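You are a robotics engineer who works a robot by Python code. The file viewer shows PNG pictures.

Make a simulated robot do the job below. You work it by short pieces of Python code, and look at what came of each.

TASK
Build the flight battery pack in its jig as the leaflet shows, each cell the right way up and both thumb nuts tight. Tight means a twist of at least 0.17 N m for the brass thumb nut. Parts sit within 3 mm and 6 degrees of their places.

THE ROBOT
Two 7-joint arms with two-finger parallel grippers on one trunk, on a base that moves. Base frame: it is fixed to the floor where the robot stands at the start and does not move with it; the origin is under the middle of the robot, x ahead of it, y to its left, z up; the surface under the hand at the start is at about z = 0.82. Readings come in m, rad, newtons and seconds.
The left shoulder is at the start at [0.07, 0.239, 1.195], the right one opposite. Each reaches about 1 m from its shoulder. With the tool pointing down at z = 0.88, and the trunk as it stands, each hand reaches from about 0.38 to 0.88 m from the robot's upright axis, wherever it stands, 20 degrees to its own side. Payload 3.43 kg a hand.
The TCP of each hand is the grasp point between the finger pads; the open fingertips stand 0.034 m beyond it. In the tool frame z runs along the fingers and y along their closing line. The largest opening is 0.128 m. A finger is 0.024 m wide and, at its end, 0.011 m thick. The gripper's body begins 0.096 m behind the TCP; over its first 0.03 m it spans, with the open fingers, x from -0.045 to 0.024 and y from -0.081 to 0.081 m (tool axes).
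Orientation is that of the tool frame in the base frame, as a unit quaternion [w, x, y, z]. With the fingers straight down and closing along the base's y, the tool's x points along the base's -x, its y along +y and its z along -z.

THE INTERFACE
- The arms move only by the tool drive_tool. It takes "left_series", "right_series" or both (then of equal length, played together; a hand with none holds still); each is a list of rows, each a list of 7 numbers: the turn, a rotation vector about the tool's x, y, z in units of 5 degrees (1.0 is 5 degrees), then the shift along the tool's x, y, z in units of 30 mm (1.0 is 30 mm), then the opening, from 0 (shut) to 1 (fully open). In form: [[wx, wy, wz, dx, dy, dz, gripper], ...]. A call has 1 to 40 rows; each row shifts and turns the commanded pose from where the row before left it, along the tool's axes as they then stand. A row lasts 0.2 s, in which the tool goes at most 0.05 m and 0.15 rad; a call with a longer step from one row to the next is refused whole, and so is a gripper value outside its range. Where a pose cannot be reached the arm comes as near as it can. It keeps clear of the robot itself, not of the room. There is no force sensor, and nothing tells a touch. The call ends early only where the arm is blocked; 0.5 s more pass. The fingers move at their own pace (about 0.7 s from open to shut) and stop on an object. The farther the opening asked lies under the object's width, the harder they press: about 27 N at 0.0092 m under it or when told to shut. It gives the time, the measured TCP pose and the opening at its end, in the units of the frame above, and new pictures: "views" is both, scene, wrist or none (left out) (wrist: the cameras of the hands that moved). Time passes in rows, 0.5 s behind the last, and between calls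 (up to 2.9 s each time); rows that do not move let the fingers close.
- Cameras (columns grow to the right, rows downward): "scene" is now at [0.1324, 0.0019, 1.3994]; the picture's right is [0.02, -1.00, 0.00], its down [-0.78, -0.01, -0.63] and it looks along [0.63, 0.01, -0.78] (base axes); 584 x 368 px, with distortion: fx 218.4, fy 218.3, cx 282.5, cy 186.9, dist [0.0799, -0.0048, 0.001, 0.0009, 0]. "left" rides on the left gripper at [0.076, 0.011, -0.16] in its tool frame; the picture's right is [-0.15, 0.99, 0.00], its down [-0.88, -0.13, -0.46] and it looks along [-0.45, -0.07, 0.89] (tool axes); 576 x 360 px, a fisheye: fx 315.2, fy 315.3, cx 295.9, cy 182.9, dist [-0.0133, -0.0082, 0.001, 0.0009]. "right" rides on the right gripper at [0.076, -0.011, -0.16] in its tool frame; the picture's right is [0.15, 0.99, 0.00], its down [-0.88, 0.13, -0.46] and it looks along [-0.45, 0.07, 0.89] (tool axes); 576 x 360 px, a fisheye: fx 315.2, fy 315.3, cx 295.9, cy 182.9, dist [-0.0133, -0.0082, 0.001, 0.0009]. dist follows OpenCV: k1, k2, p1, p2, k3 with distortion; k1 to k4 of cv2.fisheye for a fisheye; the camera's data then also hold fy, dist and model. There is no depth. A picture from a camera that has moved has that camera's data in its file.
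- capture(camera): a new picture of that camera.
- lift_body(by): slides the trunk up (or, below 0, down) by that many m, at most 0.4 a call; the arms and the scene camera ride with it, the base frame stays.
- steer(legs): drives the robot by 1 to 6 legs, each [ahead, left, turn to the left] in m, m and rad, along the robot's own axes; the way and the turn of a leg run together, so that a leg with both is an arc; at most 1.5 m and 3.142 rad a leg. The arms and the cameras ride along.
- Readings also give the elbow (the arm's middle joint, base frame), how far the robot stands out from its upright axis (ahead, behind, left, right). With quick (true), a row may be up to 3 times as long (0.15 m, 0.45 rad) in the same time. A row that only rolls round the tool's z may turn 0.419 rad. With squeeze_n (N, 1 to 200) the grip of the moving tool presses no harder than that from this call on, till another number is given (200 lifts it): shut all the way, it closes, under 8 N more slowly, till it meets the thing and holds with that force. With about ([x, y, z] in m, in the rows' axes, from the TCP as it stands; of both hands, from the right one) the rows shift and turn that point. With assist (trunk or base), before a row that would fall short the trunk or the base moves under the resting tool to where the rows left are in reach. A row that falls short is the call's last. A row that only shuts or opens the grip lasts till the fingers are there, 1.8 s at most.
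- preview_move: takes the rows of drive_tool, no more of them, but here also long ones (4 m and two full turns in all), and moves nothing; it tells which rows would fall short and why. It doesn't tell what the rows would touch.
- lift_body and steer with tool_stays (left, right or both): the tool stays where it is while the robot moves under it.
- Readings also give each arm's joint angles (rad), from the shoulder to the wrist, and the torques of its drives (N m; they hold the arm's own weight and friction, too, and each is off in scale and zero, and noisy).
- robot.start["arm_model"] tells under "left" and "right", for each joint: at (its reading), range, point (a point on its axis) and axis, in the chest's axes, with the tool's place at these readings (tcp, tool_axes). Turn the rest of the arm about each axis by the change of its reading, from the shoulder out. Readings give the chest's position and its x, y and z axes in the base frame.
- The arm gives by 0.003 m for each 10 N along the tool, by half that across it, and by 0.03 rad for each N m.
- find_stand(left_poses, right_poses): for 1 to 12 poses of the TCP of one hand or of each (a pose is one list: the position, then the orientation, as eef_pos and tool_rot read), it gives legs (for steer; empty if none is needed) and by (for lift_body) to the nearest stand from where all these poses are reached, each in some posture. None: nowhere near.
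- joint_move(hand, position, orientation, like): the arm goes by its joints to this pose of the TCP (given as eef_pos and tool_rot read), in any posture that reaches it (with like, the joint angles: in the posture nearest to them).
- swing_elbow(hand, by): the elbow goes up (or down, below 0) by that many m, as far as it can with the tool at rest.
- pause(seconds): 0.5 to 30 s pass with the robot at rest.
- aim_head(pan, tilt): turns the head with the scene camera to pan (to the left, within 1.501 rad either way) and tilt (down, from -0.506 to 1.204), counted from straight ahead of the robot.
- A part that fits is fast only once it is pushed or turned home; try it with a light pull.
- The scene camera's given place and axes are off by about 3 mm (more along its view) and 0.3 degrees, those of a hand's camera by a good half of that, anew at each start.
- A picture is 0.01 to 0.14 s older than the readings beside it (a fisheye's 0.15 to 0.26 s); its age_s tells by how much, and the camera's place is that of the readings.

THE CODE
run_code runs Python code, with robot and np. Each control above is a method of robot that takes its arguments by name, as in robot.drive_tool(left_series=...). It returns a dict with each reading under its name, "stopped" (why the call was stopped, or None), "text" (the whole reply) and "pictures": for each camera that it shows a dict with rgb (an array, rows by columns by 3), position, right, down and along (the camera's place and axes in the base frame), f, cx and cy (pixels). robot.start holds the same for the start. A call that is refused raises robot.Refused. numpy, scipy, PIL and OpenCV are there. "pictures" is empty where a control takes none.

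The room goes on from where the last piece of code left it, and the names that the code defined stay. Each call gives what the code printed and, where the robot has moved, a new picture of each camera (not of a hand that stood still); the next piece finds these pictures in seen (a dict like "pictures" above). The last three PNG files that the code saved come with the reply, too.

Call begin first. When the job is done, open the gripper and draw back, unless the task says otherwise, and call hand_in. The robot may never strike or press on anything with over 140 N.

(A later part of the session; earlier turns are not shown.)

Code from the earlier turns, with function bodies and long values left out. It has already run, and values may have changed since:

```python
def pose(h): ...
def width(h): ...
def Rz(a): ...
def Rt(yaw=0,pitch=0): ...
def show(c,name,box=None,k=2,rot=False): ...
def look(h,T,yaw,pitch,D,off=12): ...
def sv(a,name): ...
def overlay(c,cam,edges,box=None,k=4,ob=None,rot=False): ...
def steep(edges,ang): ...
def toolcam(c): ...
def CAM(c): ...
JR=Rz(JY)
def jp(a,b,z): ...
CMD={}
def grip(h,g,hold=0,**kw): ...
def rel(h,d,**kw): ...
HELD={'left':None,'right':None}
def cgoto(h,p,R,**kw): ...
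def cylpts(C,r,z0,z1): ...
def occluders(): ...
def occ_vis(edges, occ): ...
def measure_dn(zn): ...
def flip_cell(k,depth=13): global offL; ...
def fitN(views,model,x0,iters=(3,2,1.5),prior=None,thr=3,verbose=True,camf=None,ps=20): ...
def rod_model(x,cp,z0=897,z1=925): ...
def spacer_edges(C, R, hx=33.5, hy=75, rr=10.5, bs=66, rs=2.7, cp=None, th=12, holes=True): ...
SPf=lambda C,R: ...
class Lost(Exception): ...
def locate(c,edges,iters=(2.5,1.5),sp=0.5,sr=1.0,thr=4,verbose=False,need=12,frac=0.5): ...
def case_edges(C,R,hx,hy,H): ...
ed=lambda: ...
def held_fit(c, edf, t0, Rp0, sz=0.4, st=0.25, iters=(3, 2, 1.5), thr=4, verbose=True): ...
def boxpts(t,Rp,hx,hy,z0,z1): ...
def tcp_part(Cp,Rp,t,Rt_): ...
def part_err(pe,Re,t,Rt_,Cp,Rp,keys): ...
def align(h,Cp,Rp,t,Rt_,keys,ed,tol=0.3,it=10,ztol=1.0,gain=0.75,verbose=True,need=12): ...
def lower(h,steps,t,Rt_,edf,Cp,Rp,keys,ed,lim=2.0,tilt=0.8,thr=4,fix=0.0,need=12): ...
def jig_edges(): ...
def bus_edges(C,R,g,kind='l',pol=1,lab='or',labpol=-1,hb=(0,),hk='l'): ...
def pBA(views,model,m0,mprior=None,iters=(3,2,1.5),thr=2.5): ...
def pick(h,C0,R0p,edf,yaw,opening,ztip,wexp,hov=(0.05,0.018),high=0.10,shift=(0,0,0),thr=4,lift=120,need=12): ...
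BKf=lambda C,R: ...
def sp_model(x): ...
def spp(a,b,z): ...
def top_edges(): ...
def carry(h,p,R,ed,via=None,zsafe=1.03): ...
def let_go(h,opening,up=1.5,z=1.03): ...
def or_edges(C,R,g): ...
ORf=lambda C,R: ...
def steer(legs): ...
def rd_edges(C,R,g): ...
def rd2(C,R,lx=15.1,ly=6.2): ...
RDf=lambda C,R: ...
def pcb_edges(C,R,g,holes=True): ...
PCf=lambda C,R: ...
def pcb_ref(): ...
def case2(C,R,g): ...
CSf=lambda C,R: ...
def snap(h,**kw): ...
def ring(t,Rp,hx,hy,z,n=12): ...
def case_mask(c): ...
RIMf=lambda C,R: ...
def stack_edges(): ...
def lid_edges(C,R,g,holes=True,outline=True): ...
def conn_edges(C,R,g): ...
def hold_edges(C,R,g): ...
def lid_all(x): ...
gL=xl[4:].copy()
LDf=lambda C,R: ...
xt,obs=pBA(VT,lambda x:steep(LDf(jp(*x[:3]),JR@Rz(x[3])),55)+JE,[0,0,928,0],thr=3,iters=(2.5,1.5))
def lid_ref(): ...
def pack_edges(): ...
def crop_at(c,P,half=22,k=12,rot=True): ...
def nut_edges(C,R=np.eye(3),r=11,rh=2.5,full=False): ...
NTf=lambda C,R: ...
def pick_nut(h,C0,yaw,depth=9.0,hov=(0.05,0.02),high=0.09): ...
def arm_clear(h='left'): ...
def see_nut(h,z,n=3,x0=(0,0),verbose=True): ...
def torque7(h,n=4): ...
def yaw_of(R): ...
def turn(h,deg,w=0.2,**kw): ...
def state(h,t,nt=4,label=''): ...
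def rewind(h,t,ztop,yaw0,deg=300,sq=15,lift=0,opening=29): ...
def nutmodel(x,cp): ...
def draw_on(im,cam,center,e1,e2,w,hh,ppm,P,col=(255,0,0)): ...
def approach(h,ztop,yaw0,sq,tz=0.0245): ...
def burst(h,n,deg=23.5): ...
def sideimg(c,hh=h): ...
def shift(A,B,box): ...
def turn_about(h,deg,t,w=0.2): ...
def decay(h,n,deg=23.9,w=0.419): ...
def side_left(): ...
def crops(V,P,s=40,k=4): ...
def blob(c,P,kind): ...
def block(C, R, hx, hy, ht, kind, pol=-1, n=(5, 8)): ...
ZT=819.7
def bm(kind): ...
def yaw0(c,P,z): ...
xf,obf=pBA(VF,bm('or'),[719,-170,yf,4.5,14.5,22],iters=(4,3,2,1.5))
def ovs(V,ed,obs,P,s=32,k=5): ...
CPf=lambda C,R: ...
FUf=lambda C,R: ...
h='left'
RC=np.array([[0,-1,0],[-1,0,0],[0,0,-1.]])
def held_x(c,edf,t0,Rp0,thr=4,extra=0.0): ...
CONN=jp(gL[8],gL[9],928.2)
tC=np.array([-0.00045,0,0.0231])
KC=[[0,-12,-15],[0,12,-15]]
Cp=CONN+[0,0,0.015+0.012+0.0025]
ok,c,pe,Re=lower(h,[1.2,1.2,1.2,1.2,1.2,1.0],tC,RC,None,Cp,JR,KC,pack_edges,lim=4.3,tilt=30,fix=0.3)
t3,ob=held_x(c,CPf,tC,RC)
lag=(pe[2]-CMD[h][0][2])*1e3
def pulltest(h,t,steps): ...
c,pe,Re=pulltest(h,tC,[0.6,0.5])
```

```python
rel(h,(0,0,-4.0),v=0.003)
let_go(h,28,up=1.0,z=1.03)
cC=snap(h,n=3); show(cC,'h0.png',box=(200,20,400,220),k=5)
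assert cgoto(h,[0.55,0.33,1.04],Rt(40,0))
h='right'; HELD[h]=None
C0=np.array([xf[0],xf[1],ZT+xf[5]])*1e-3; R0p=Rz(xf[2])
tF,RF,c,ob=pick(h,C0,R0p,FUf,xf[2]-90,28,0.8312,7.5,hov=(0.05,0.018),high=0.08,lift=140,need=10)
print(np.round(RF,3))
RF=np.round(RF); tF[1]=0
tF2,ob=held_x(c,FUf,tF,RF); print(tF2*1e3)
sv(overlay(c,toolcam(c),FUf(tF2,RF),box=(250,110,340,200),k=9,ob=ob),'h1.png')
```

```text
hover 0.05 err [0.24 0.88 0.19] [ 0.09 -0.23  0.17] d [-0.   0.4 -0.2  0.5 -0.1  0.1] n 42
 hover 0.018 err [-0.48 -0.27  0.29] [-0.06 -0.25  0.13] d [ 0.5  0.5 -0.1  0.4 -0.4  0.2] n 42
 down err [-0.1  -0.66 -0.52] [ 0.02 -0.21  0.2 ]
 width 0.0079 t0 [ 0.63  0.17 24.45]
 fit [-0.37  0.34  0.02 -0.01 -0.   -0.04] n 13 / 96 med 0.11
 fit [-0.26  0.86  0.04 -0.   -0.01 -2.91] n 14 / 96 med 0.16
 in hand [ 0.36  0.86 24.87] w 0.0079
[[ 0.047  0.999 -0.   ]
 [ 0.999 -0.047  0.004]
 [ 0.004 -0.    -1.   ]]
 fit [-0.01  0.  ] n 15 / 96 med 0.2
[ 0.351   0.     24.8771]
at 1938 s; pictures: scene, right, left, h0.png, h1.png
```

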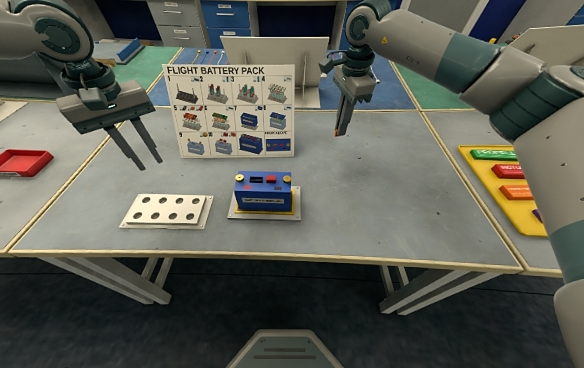

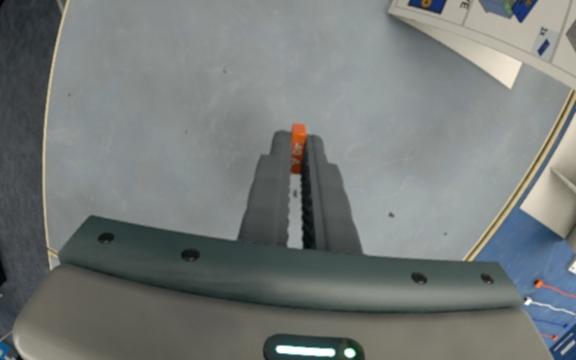

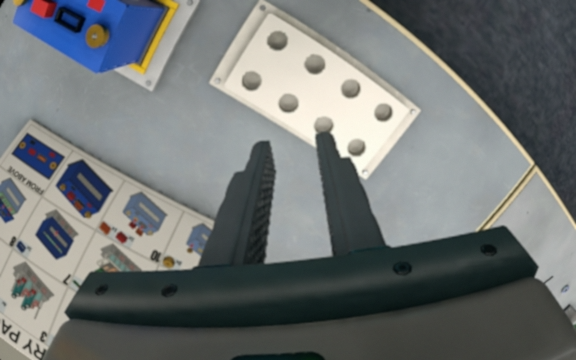

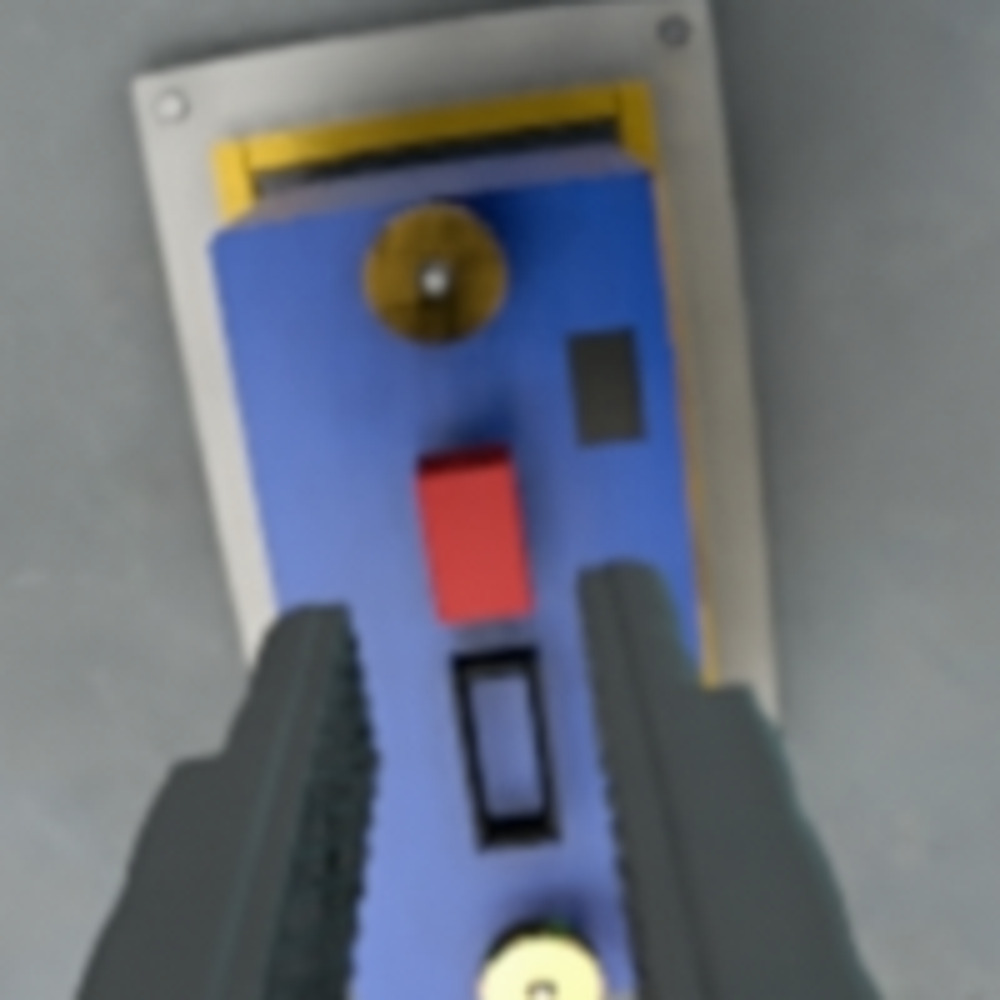

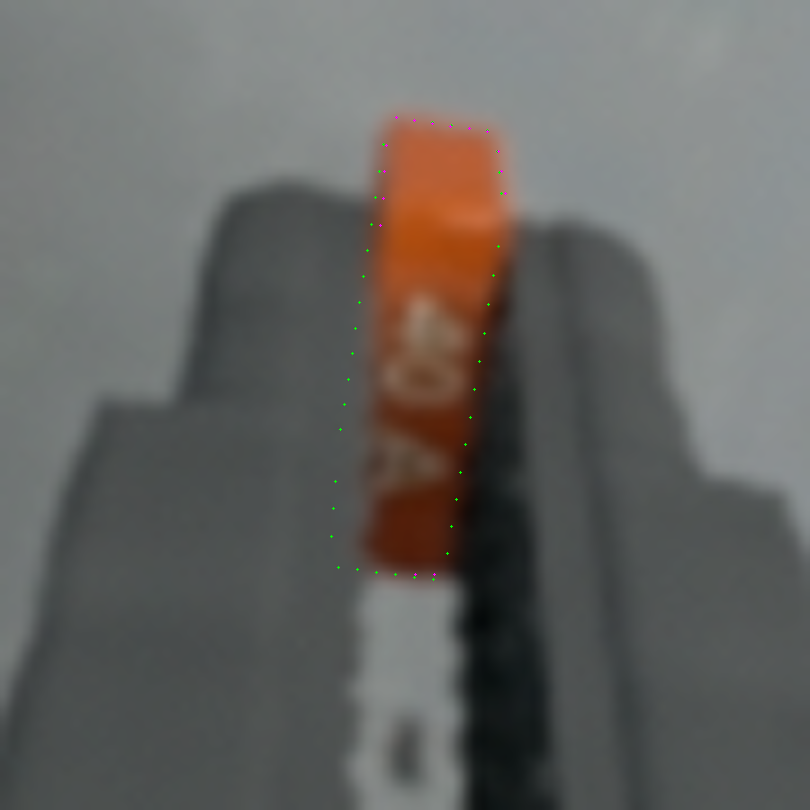

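```python
def pack2():
    out=list(jig_edges())
    for e in lid_ref():
        q=((e['P']-CONN)@JR*1e3); 
        if np.abs(q[:,0]).max()<9 and np.abs(q[:,1]).max()<14: continue
        out.append(e)
    return out
print(len(pack_edges()),len(pack2()))
tF=tF2.copy(); tF[1]=0.0002; HELD[h]=boxpts(tF,RF,5,15,-21,0)
HOLD=jp(gL[13],gL[14],928.2); KF=[[0,-14,-20],[0,14,-20]]
Cp=HOLD+[0,0,0.0205+0.008+0.003]; p,R=tcp_part(Cp,JR,tF,RF); print(yaw_of(R),p)
carry(h,p,R,pack2,zsafe=1.04)
good,c,pe,Re,E=align(h,Cp,JR,tF,RF,KF,pack2,tol=0.3,it=8)
sv(overlay(c,CAM(c),pack2(),box=(220,60,380,240),k=5,ob=c['ob']),'h2.png')
```

```text
48 40
-91.98176588008988 [0.5624 0.0791 0.9846]
 locate [-0.69  0.2  -0.09 -0.17  0.25 -0.02] 114 of 114 med 0.2
 locate [-0.    0.73 -0.38  0.19 -0.73  0.12] 95 of 96 med 0.25
  align 8 [[0.18, -0.39, -0.12], [0.21, -0.39, -0.22]] n 93 d [ 0.5 -0.1 -0.2 -0.6 -1.1  0.3]
at 1952 s; pictures: scene, right, h2.png
```

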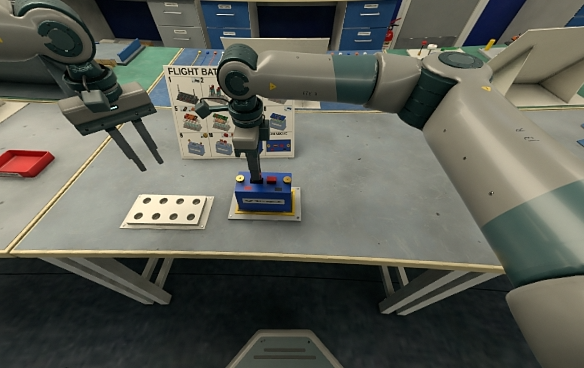

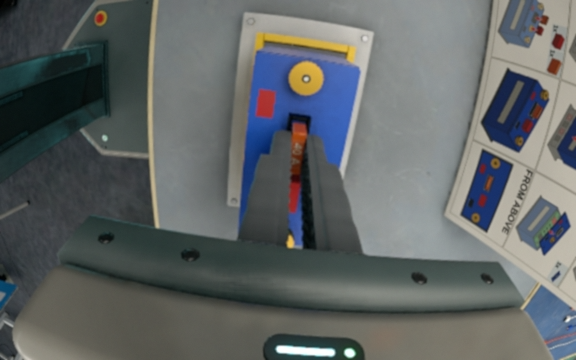

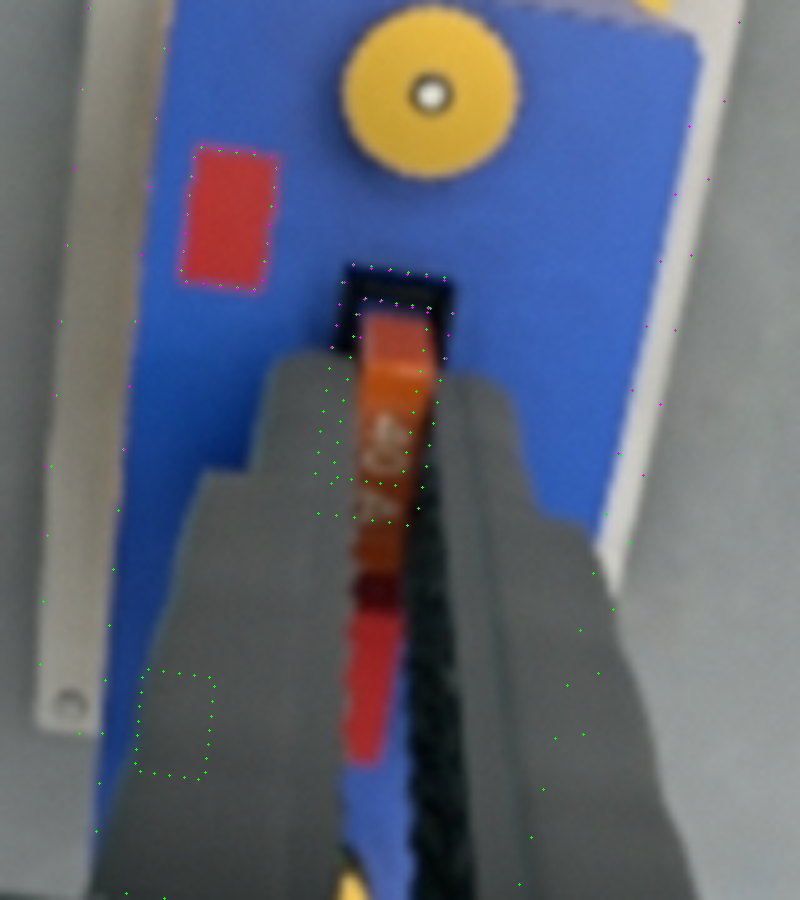

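```python
ok,c,pe,Re=lower(h,[1.2,1.0,1.0,1.0,1.2,1.3,1.3,1.3,1.3],tF,RF,None,Cp,JR,KF,pack2,lim=1.8,tilt=30,fix=0.5)
t3,ob=held_x(c,FUf,tF,RF); print(ok,t3*1e3); show(c,'h3.png',box=(220,60,380,240),k=5)
```

```text
down 1.2 lag z -0.1 z 958.2 xy [[0.33, -0.51], [0.37, -0.51]] slip [0. 0. 0.] tilt [0. 0. 0.] w 0.0079
  down 1.0 lag z 0.4 z 957.7 xy [[-0.68, 0.47], [-0.63, 0.47]] slip [0. 0. 0.] tilt [0. 0. 0.] w 0.0079
  down 1.0 lag z -0.1 z 956.3 xy [[0.17, -0.52], [0.22, -0.52]] slip [0. 0. 0.] tilt [0. 0. 0.] w 0.0079
  down 1.0 lag z 0.7 z 956.0 xy [[0.15, -0.52], [0.21, -0.52]] slip [0. 0. 0.] tilt [0. 0. 0.] w 0.0079
  down 1.2 lag z 0.9 z 955.1 xy [[0.17, -0.53], [0.22, -0.53]] slip [0. 0. 0.] tilt [0. 0. 0.] w 0.0079
  down 1.3 lag z 1.7 z 954.5 xy [[0.19, -0.4], [0.26, -0.4]] slip [0. 0. 0.] tilt [0. 0. 0.] w 0.0079
  down 1.3 lag z 2.6 z 954.1 xy [[0.26, -0.34], [0.27, -0.34]] slip [0. 0. 0.] tilt [0. 0. 0.] w 0.0079
 fit [0.08 0.03] n 14 / 96 med 0.19
False [ 0.43   0.2   24.905]
at 1959 s; pictures: scene, right, h3.png
```

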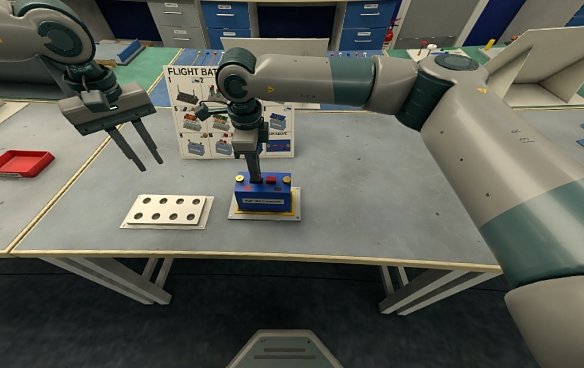

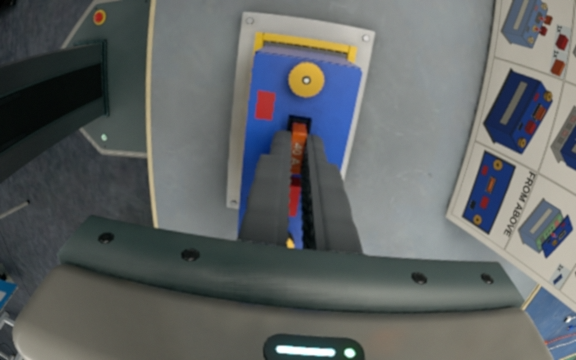

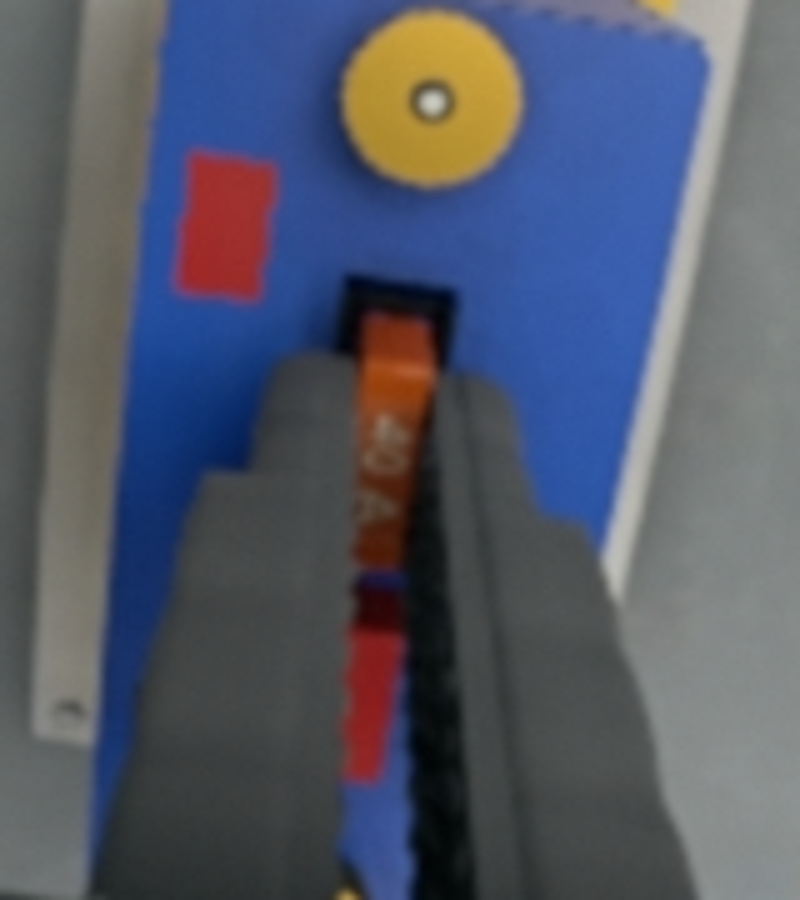

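```python
for k in range(8):
    rel(h,(0,0,-1.0),v=0.003); c=snap(h,n=1); pe,Re=locate(c,pack2()); E=part_err(pe,Re,tF,RF,Cp,JR,KF)
    t3,ob=held_x(c,FUf,tF,RF); z=(pe+Re@tF)[2]*1e3; lag=(pe[2]-CMD[h][0][2])*1e3
    print(k,'z %.1f lag %.1f'%(z,lag),np.round(E[:,:2],2).tolist(),np.round(t3*1e3,2),width(h))
    if lag>5.8 or abs(t3[0]-tF[0])>0.0008: break
show(c,'h4.png',box=(220,60,380,240),k=5)
```

```text
fit [0.13 0.01] n 15 / 96 med 0.19
0 z 953.8 lag 3.1 [[0.4, -0.32], [0.25, -0.32]] [ 0.48  0.2  24.88] 0.0079
 fit [ 0.46 -0.08] n 16 / 96 med 0.23
1 z 953.0 lag 3.3 [[0.22, -0.25], [0.03, -0.25]] [ 0.81  0.2  24.79] 0.0079
 fit [ 0.44 -0.08] n 16 / 96 med 0.26
2 z 953.1 lag 4.4 [[0.23, -0.13], [0.07, -0.13]] [ 0.79  0.2  24.79] 0.0079
 fit [ 0.25 -0.06] n 15 / 96 med 0.32
3 z 952.3 lag 4.6 [[0.32, -0.24], [0.16, -0.24]] [ 0.6   0.2  24.82] 0.0079
 fit [ 0.19 -0.07] n 15 / 96 med 0.19
4 z 952.0 lag 5.3 [[0.3, -0.24], [0.11, -0.24]] [ 0.55  0.2  24.81] 0.0079
 fit [-0.02 -0.05] n 15 / 96 med 0.16
5 z 951.1 lag 5.4 [[0.26, -0.19], [0.07, -0.19]] [ 0.33  0.2  24.82] 0.0079
 fit [-0.62  0.03] n 14 / 96 med 0.41
6 z 948.6 lag 3.9 [[0.24, -0.23], [0.06, -0.23]] [-0.27  0.2  24.91] 0.0079
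 fit [-0.98  0.02] n 13 / 96 med 0.43
7 z 948.3 lag 4.6 [[0.26, -0.02], [0.07, -0.02]] [-0.63  0.2  24.9 ] 0.0079
at 1966 s; pictures: scene, right, h4.png
```

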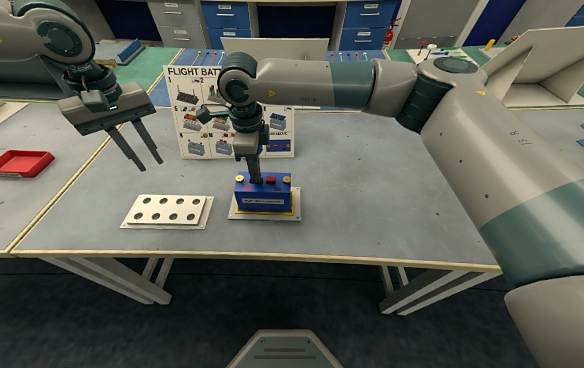

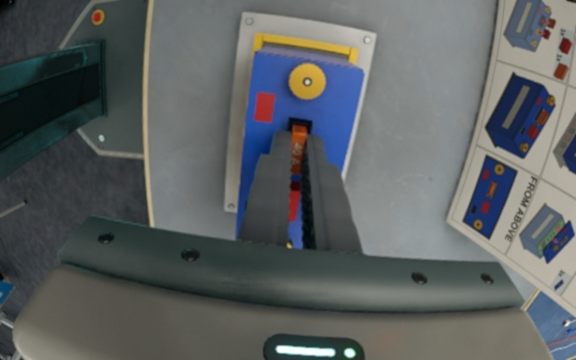

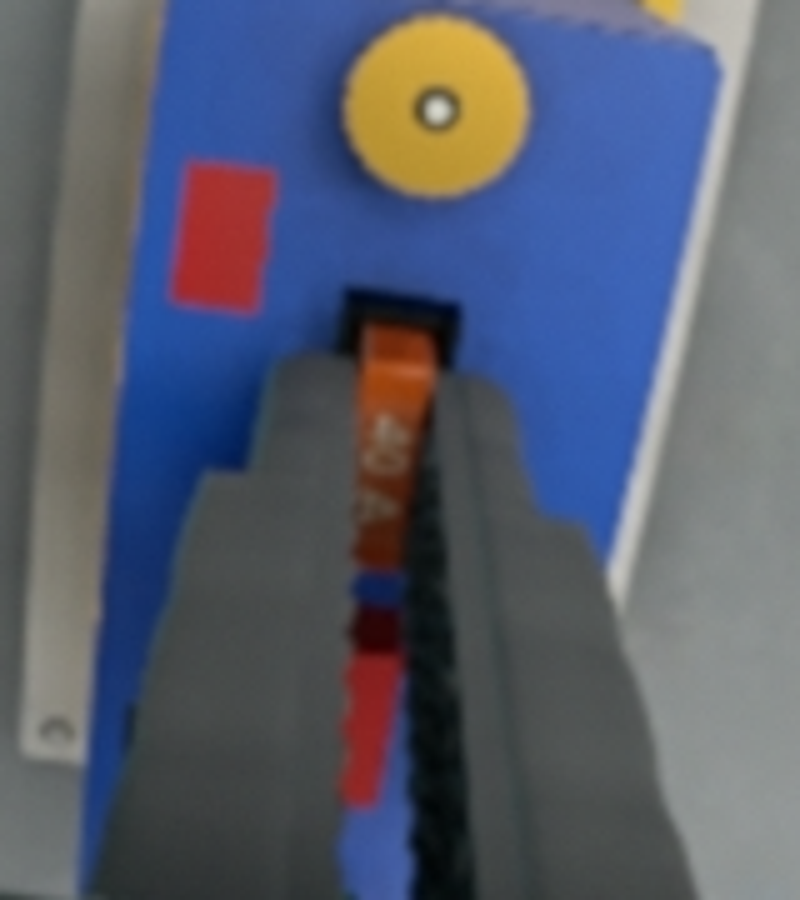

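```python
def pulltest(h,t,steps):
    for s_ in steps:
        rel(h,(0,0,s_),v=0.003); c=snap(h,n=1); pe,Re=locate(c,pack2())
        print('  move %.1f'%s_,'z %.1f'%((pe+Re@t)[2]*1e3),'reading %.1f'%((pose(h)[0]+Re@t)[2]*1e3),'lag %.1f'%((pe[2]-CMD[h][0][2])*1e3))
    return c,pe,Re
c,pe,Re=pulltest(h,tF,[-1.0,-1.0])
lag=(pe[2]-CMD[h][0][2])*1e3
c,pe,Re=pulltest(h,tF,[lag-1,1.0,1.0,1.0])
```

```text
move -1.0 z 948.1 reading 947.6 lag 5.4
  move -1.0 z 948.0 reading 947.5 lag 6.3
  move 5.3 z 948.1 reading 947.5 lag 1.0
  move 1.0 z 948.1 reading 947.5 lag 0.1
  move 1.0 z 948.1 reading 947.6 lag -0.9
  move 1.0 z 947.9 reading 947.6 lag -2.2
at 1971 s; pictures: scene
```

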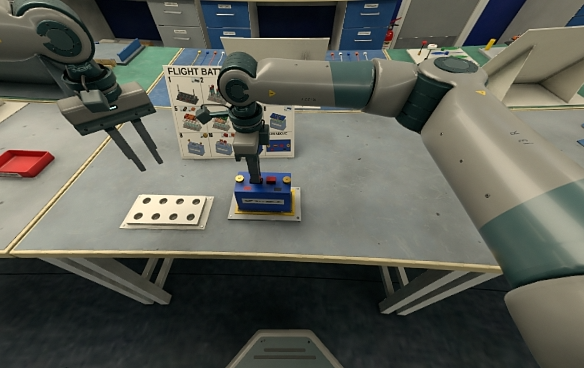

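```python
rel(h,(0,0,-3.5),v=0.003)
let_go(h,24,up=1.2,z=1.04)
assert cgoto(h,[0.56,0.02,1.04],Rt(-40,0),g=0.8)
VP=[]
TP=jp(0,0,925)
for yw,pt,D in ((0,0,0.27),(0,28,0.31),(50,35,0.33)):
    p,R=look(h,TP,yw,pt,D,off=14); print(np.round(p+R@[0,0,0.034],3))
    if cgoto(h,p,R,g=1.0): VP.append(snap(h,n=3))
show(VP[0],'i0.png',box=(130,0,470,220),k=3.5,rot=True); show(VP[1],'i1.png',box=(130,0,470,220),k=3.5,rot=True); show(VP[-1],'i2.png',box=(130,0,470,220),k=3.5,rot=True)
```

```text
[0.573 0.057 0.993]
[0.513 0.055 1.02 ]
[ 0.518 -0.002  1.026]
at 1984 s; pictures: scene, right, i0.png, i1.png, i2.png
```

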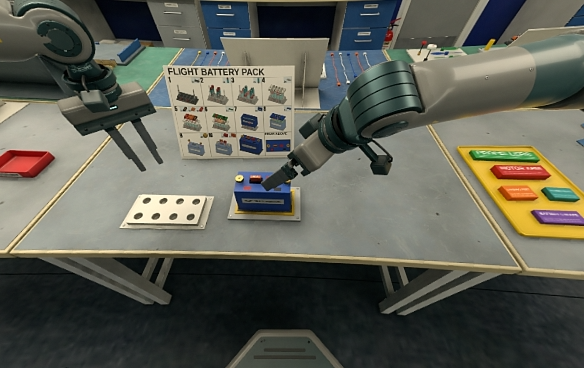

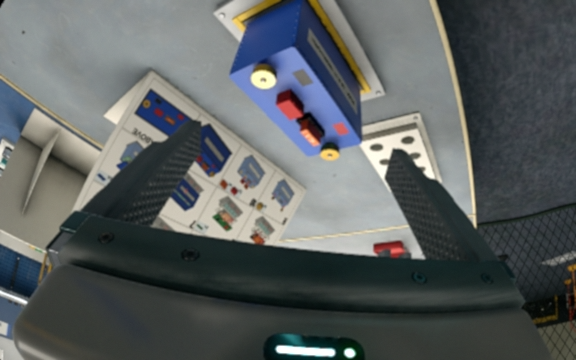

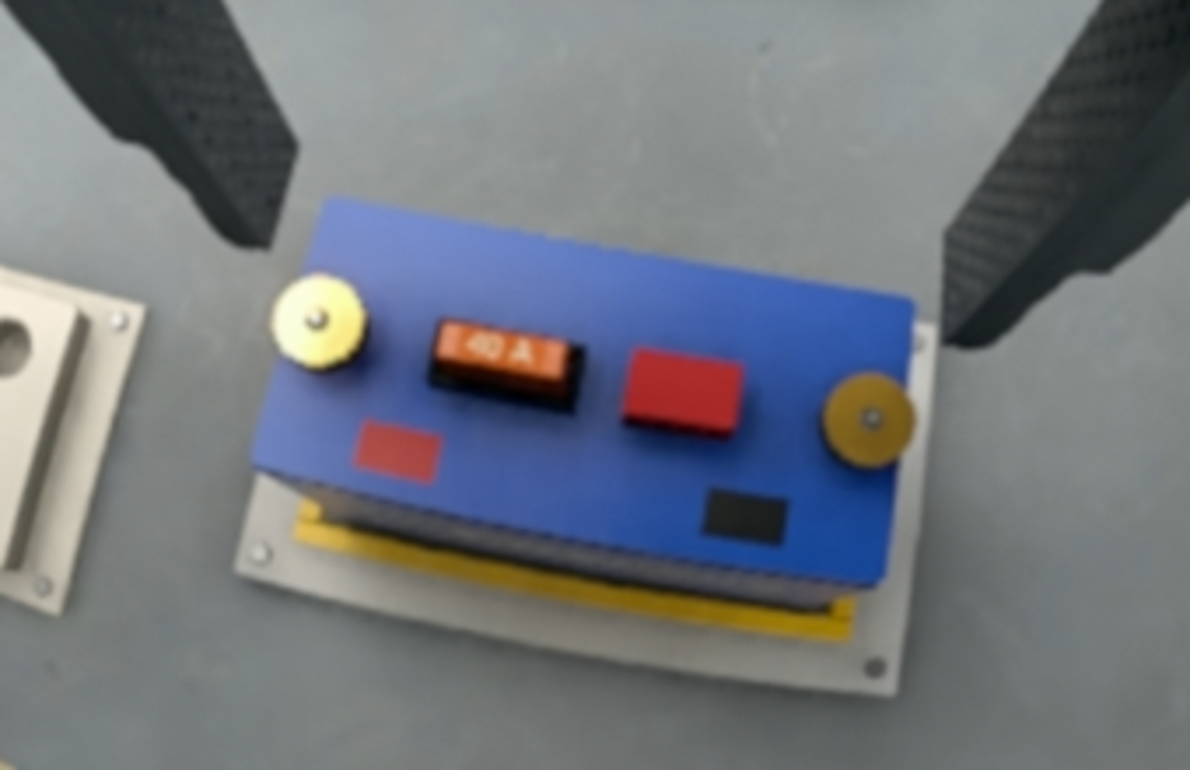

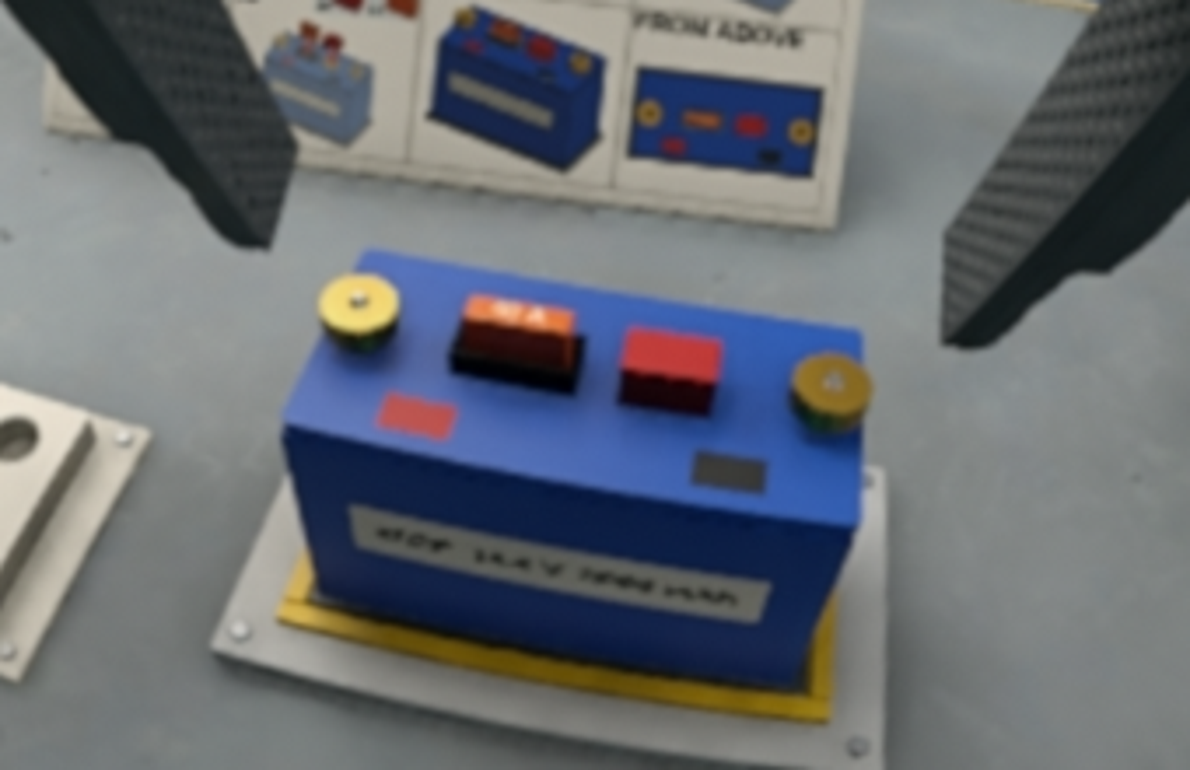

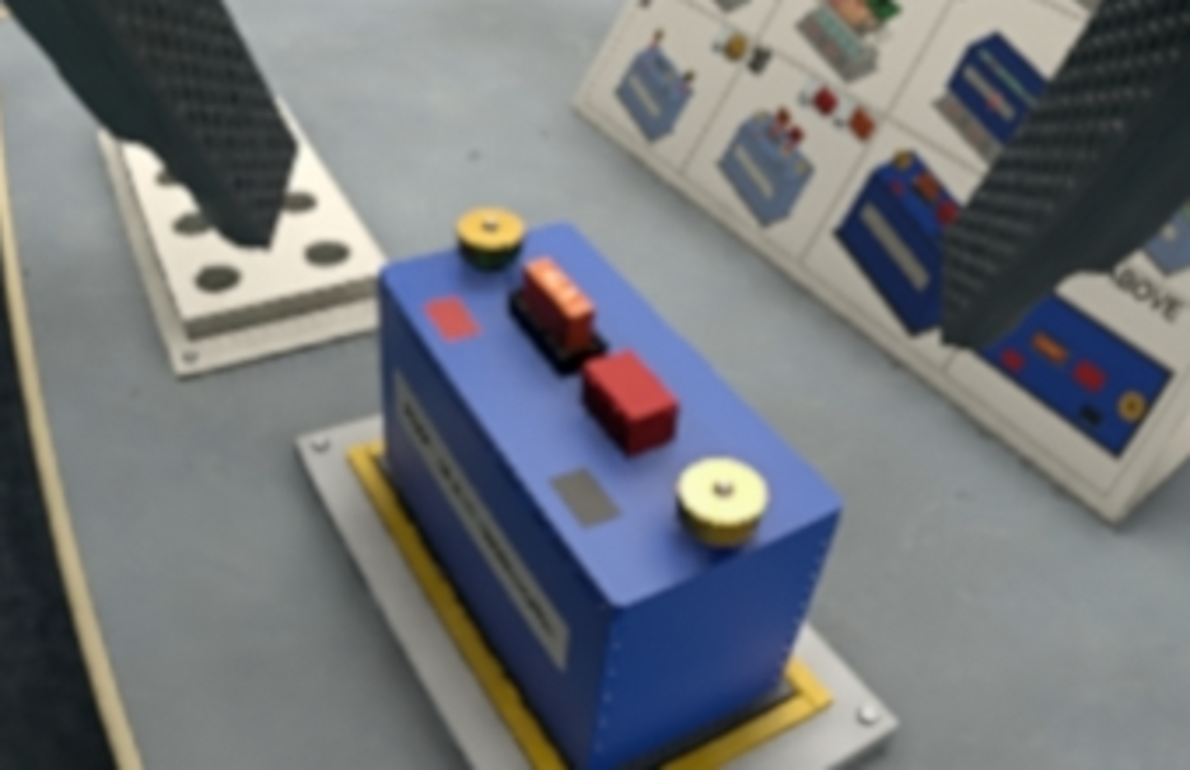

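```python
for c in VP:
    try: locate(c,jig_edges(),verbose=True,frac=0.3,need=8)
    except Exception as e: print('jig only:',e)
for c in VP: locate(c,pack2(),verbose=True,frac=0.3)
xa,_=fitN(VP,lambda x,cp:CPf(jp(x[0],x[1],x[2]),JR@Rz(x[3])),[gL[8],gL[9],943,0]); print('cap (a,b,top,yaw)',np.round(xa,2),'place',gL[8:10])
xb,_=fitN(VP,lambda x,cp:FUf(jp(x[0],x[1],x[2]),JR@Rz(x[3]))[1:8:2],[gL[13],gL[14],948.3,0]); print('fuse',np.round(xb,2),'place',gL[13:15])
xl,_=pBA(VP,lambda x:jig_edges()+steep(occ_vis(LDf(jp(*x[:3]),JR@Rz(x[3])),[]),55),xt); print('lid',xl)
assert cgoto('right',[0.50,-0.10,1.07],Rt(20,10),g=1.0); assert cgoto('right',[0.46,-0.30,1.07],Rt(0,0),g=1.0)
assert cgoto('left',[0.46,0.34,1.07],Rt(0,0),g=1.0); grip('left',1.0,hold=2)
r=robot.aim_head(pan=0.05,tilt=0.8); show(r['pictures']['scene'],'j0.png',box=(90,40,450,290),k=3.5)
print(width('left'),width('right'))
```

```text
locate [ 0.39 -0.16  0.21 -0.22 -0.6  -0.12] 36 of 36 med 0.12
 locate [-0.1  -0.03 -0.02 -0.01  0.15 -0.11] 39 of 39 med 0.22
 locate [ 0.19 -0.12  0.14 -0.01 -0.32 -0.24] 29 of 29 med 0.2
 locate [ 0.59 -0.85  0.33 -0.57 -0.38  0.21] 145 of 178 med 0.18
 locate [ 0.06 -0.66  0.34 -0.12 -0.18 -0.14] 146 of 181 med 0.23
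 locate [ 0.62 -0.43  0.36 -0.15 -0.3  -0.31] 115 of 151 med 0.24
 fit [ -0.26 -21.81 943.65   0.43] sd [0.16 0.12 0.22 0.72] n 126 med 0.18
cap (a,b,top,yaw) [ -0.26 -21.81 943.65   0.43] place [ -0.1332 -21.8419]
 fit [  0.36  20.63 948.35   0.26] sd [0.2  0.23 0.31 0.87] n 54 med 0.12
fuse [  0.36  20.63 948.35   0.26] place [-0.082  20.0551]
m [ -0.31   0.83 927.56  -0.36]
sd [0.16 0.16 0.29 0.09]
med [0.18, 0.18, 0.2] [153, 150, 120]
lid [ -0.3054   0.8277 927.5595  -0.3578]
0.1279 0.128
at 1992 s; pictures: scene, right, left, j0.png
```

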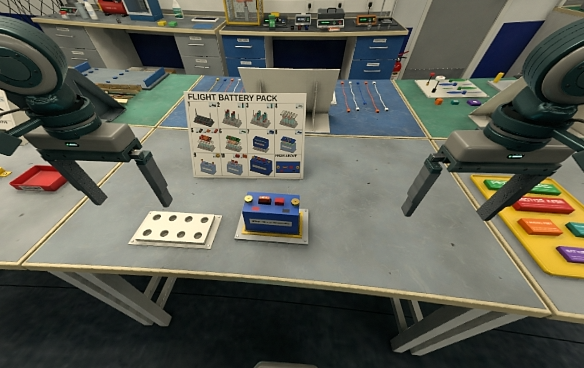

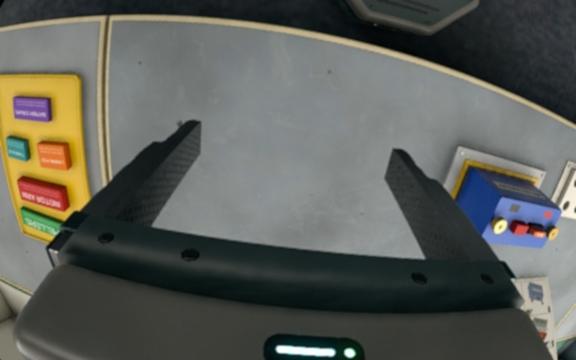

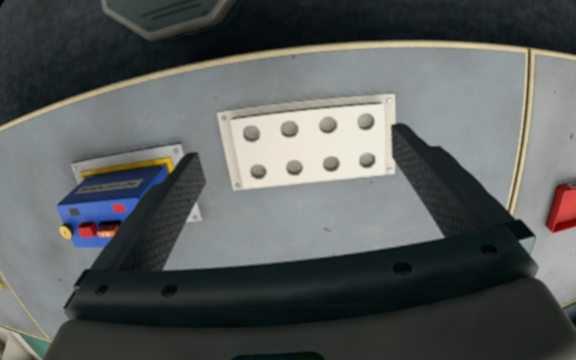

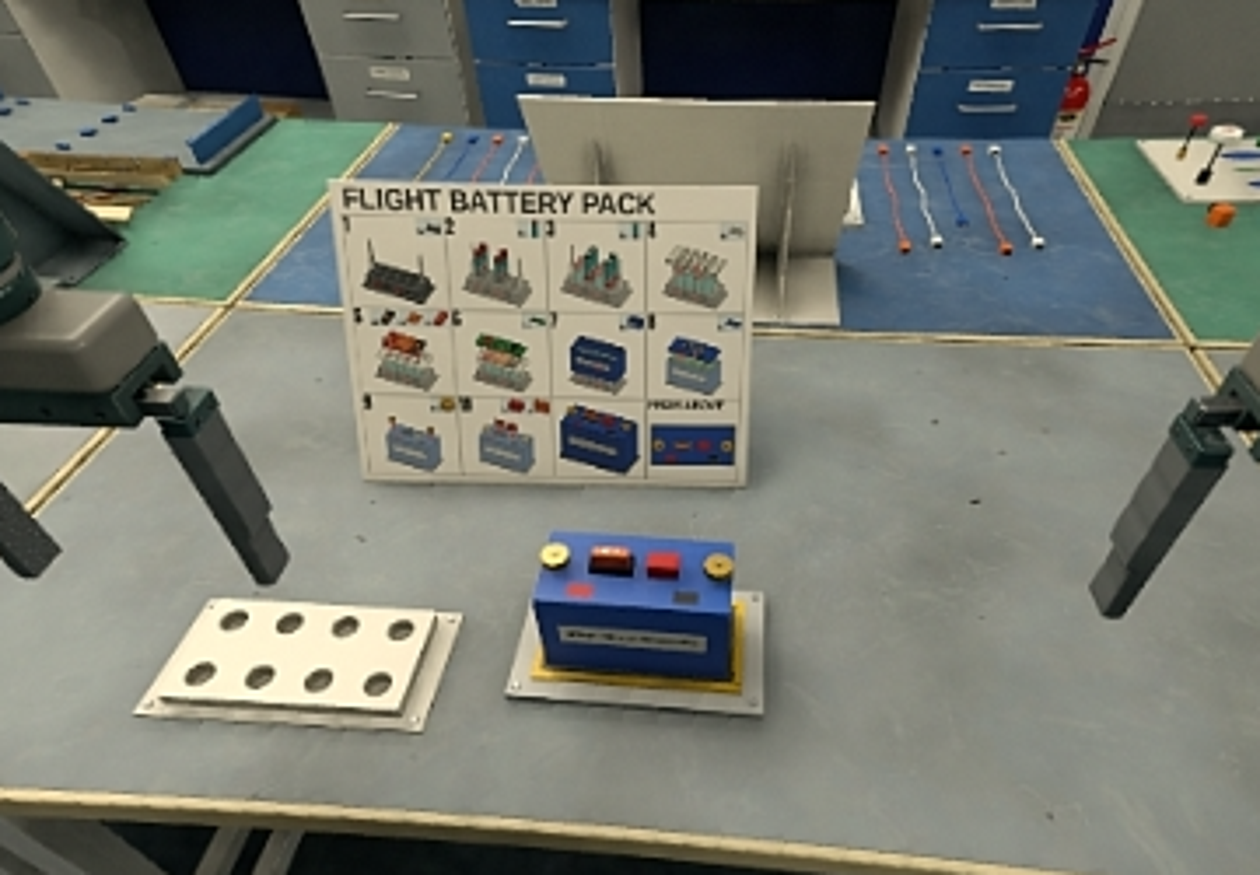

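Request:
hand_in()

```text
Handed in.
```

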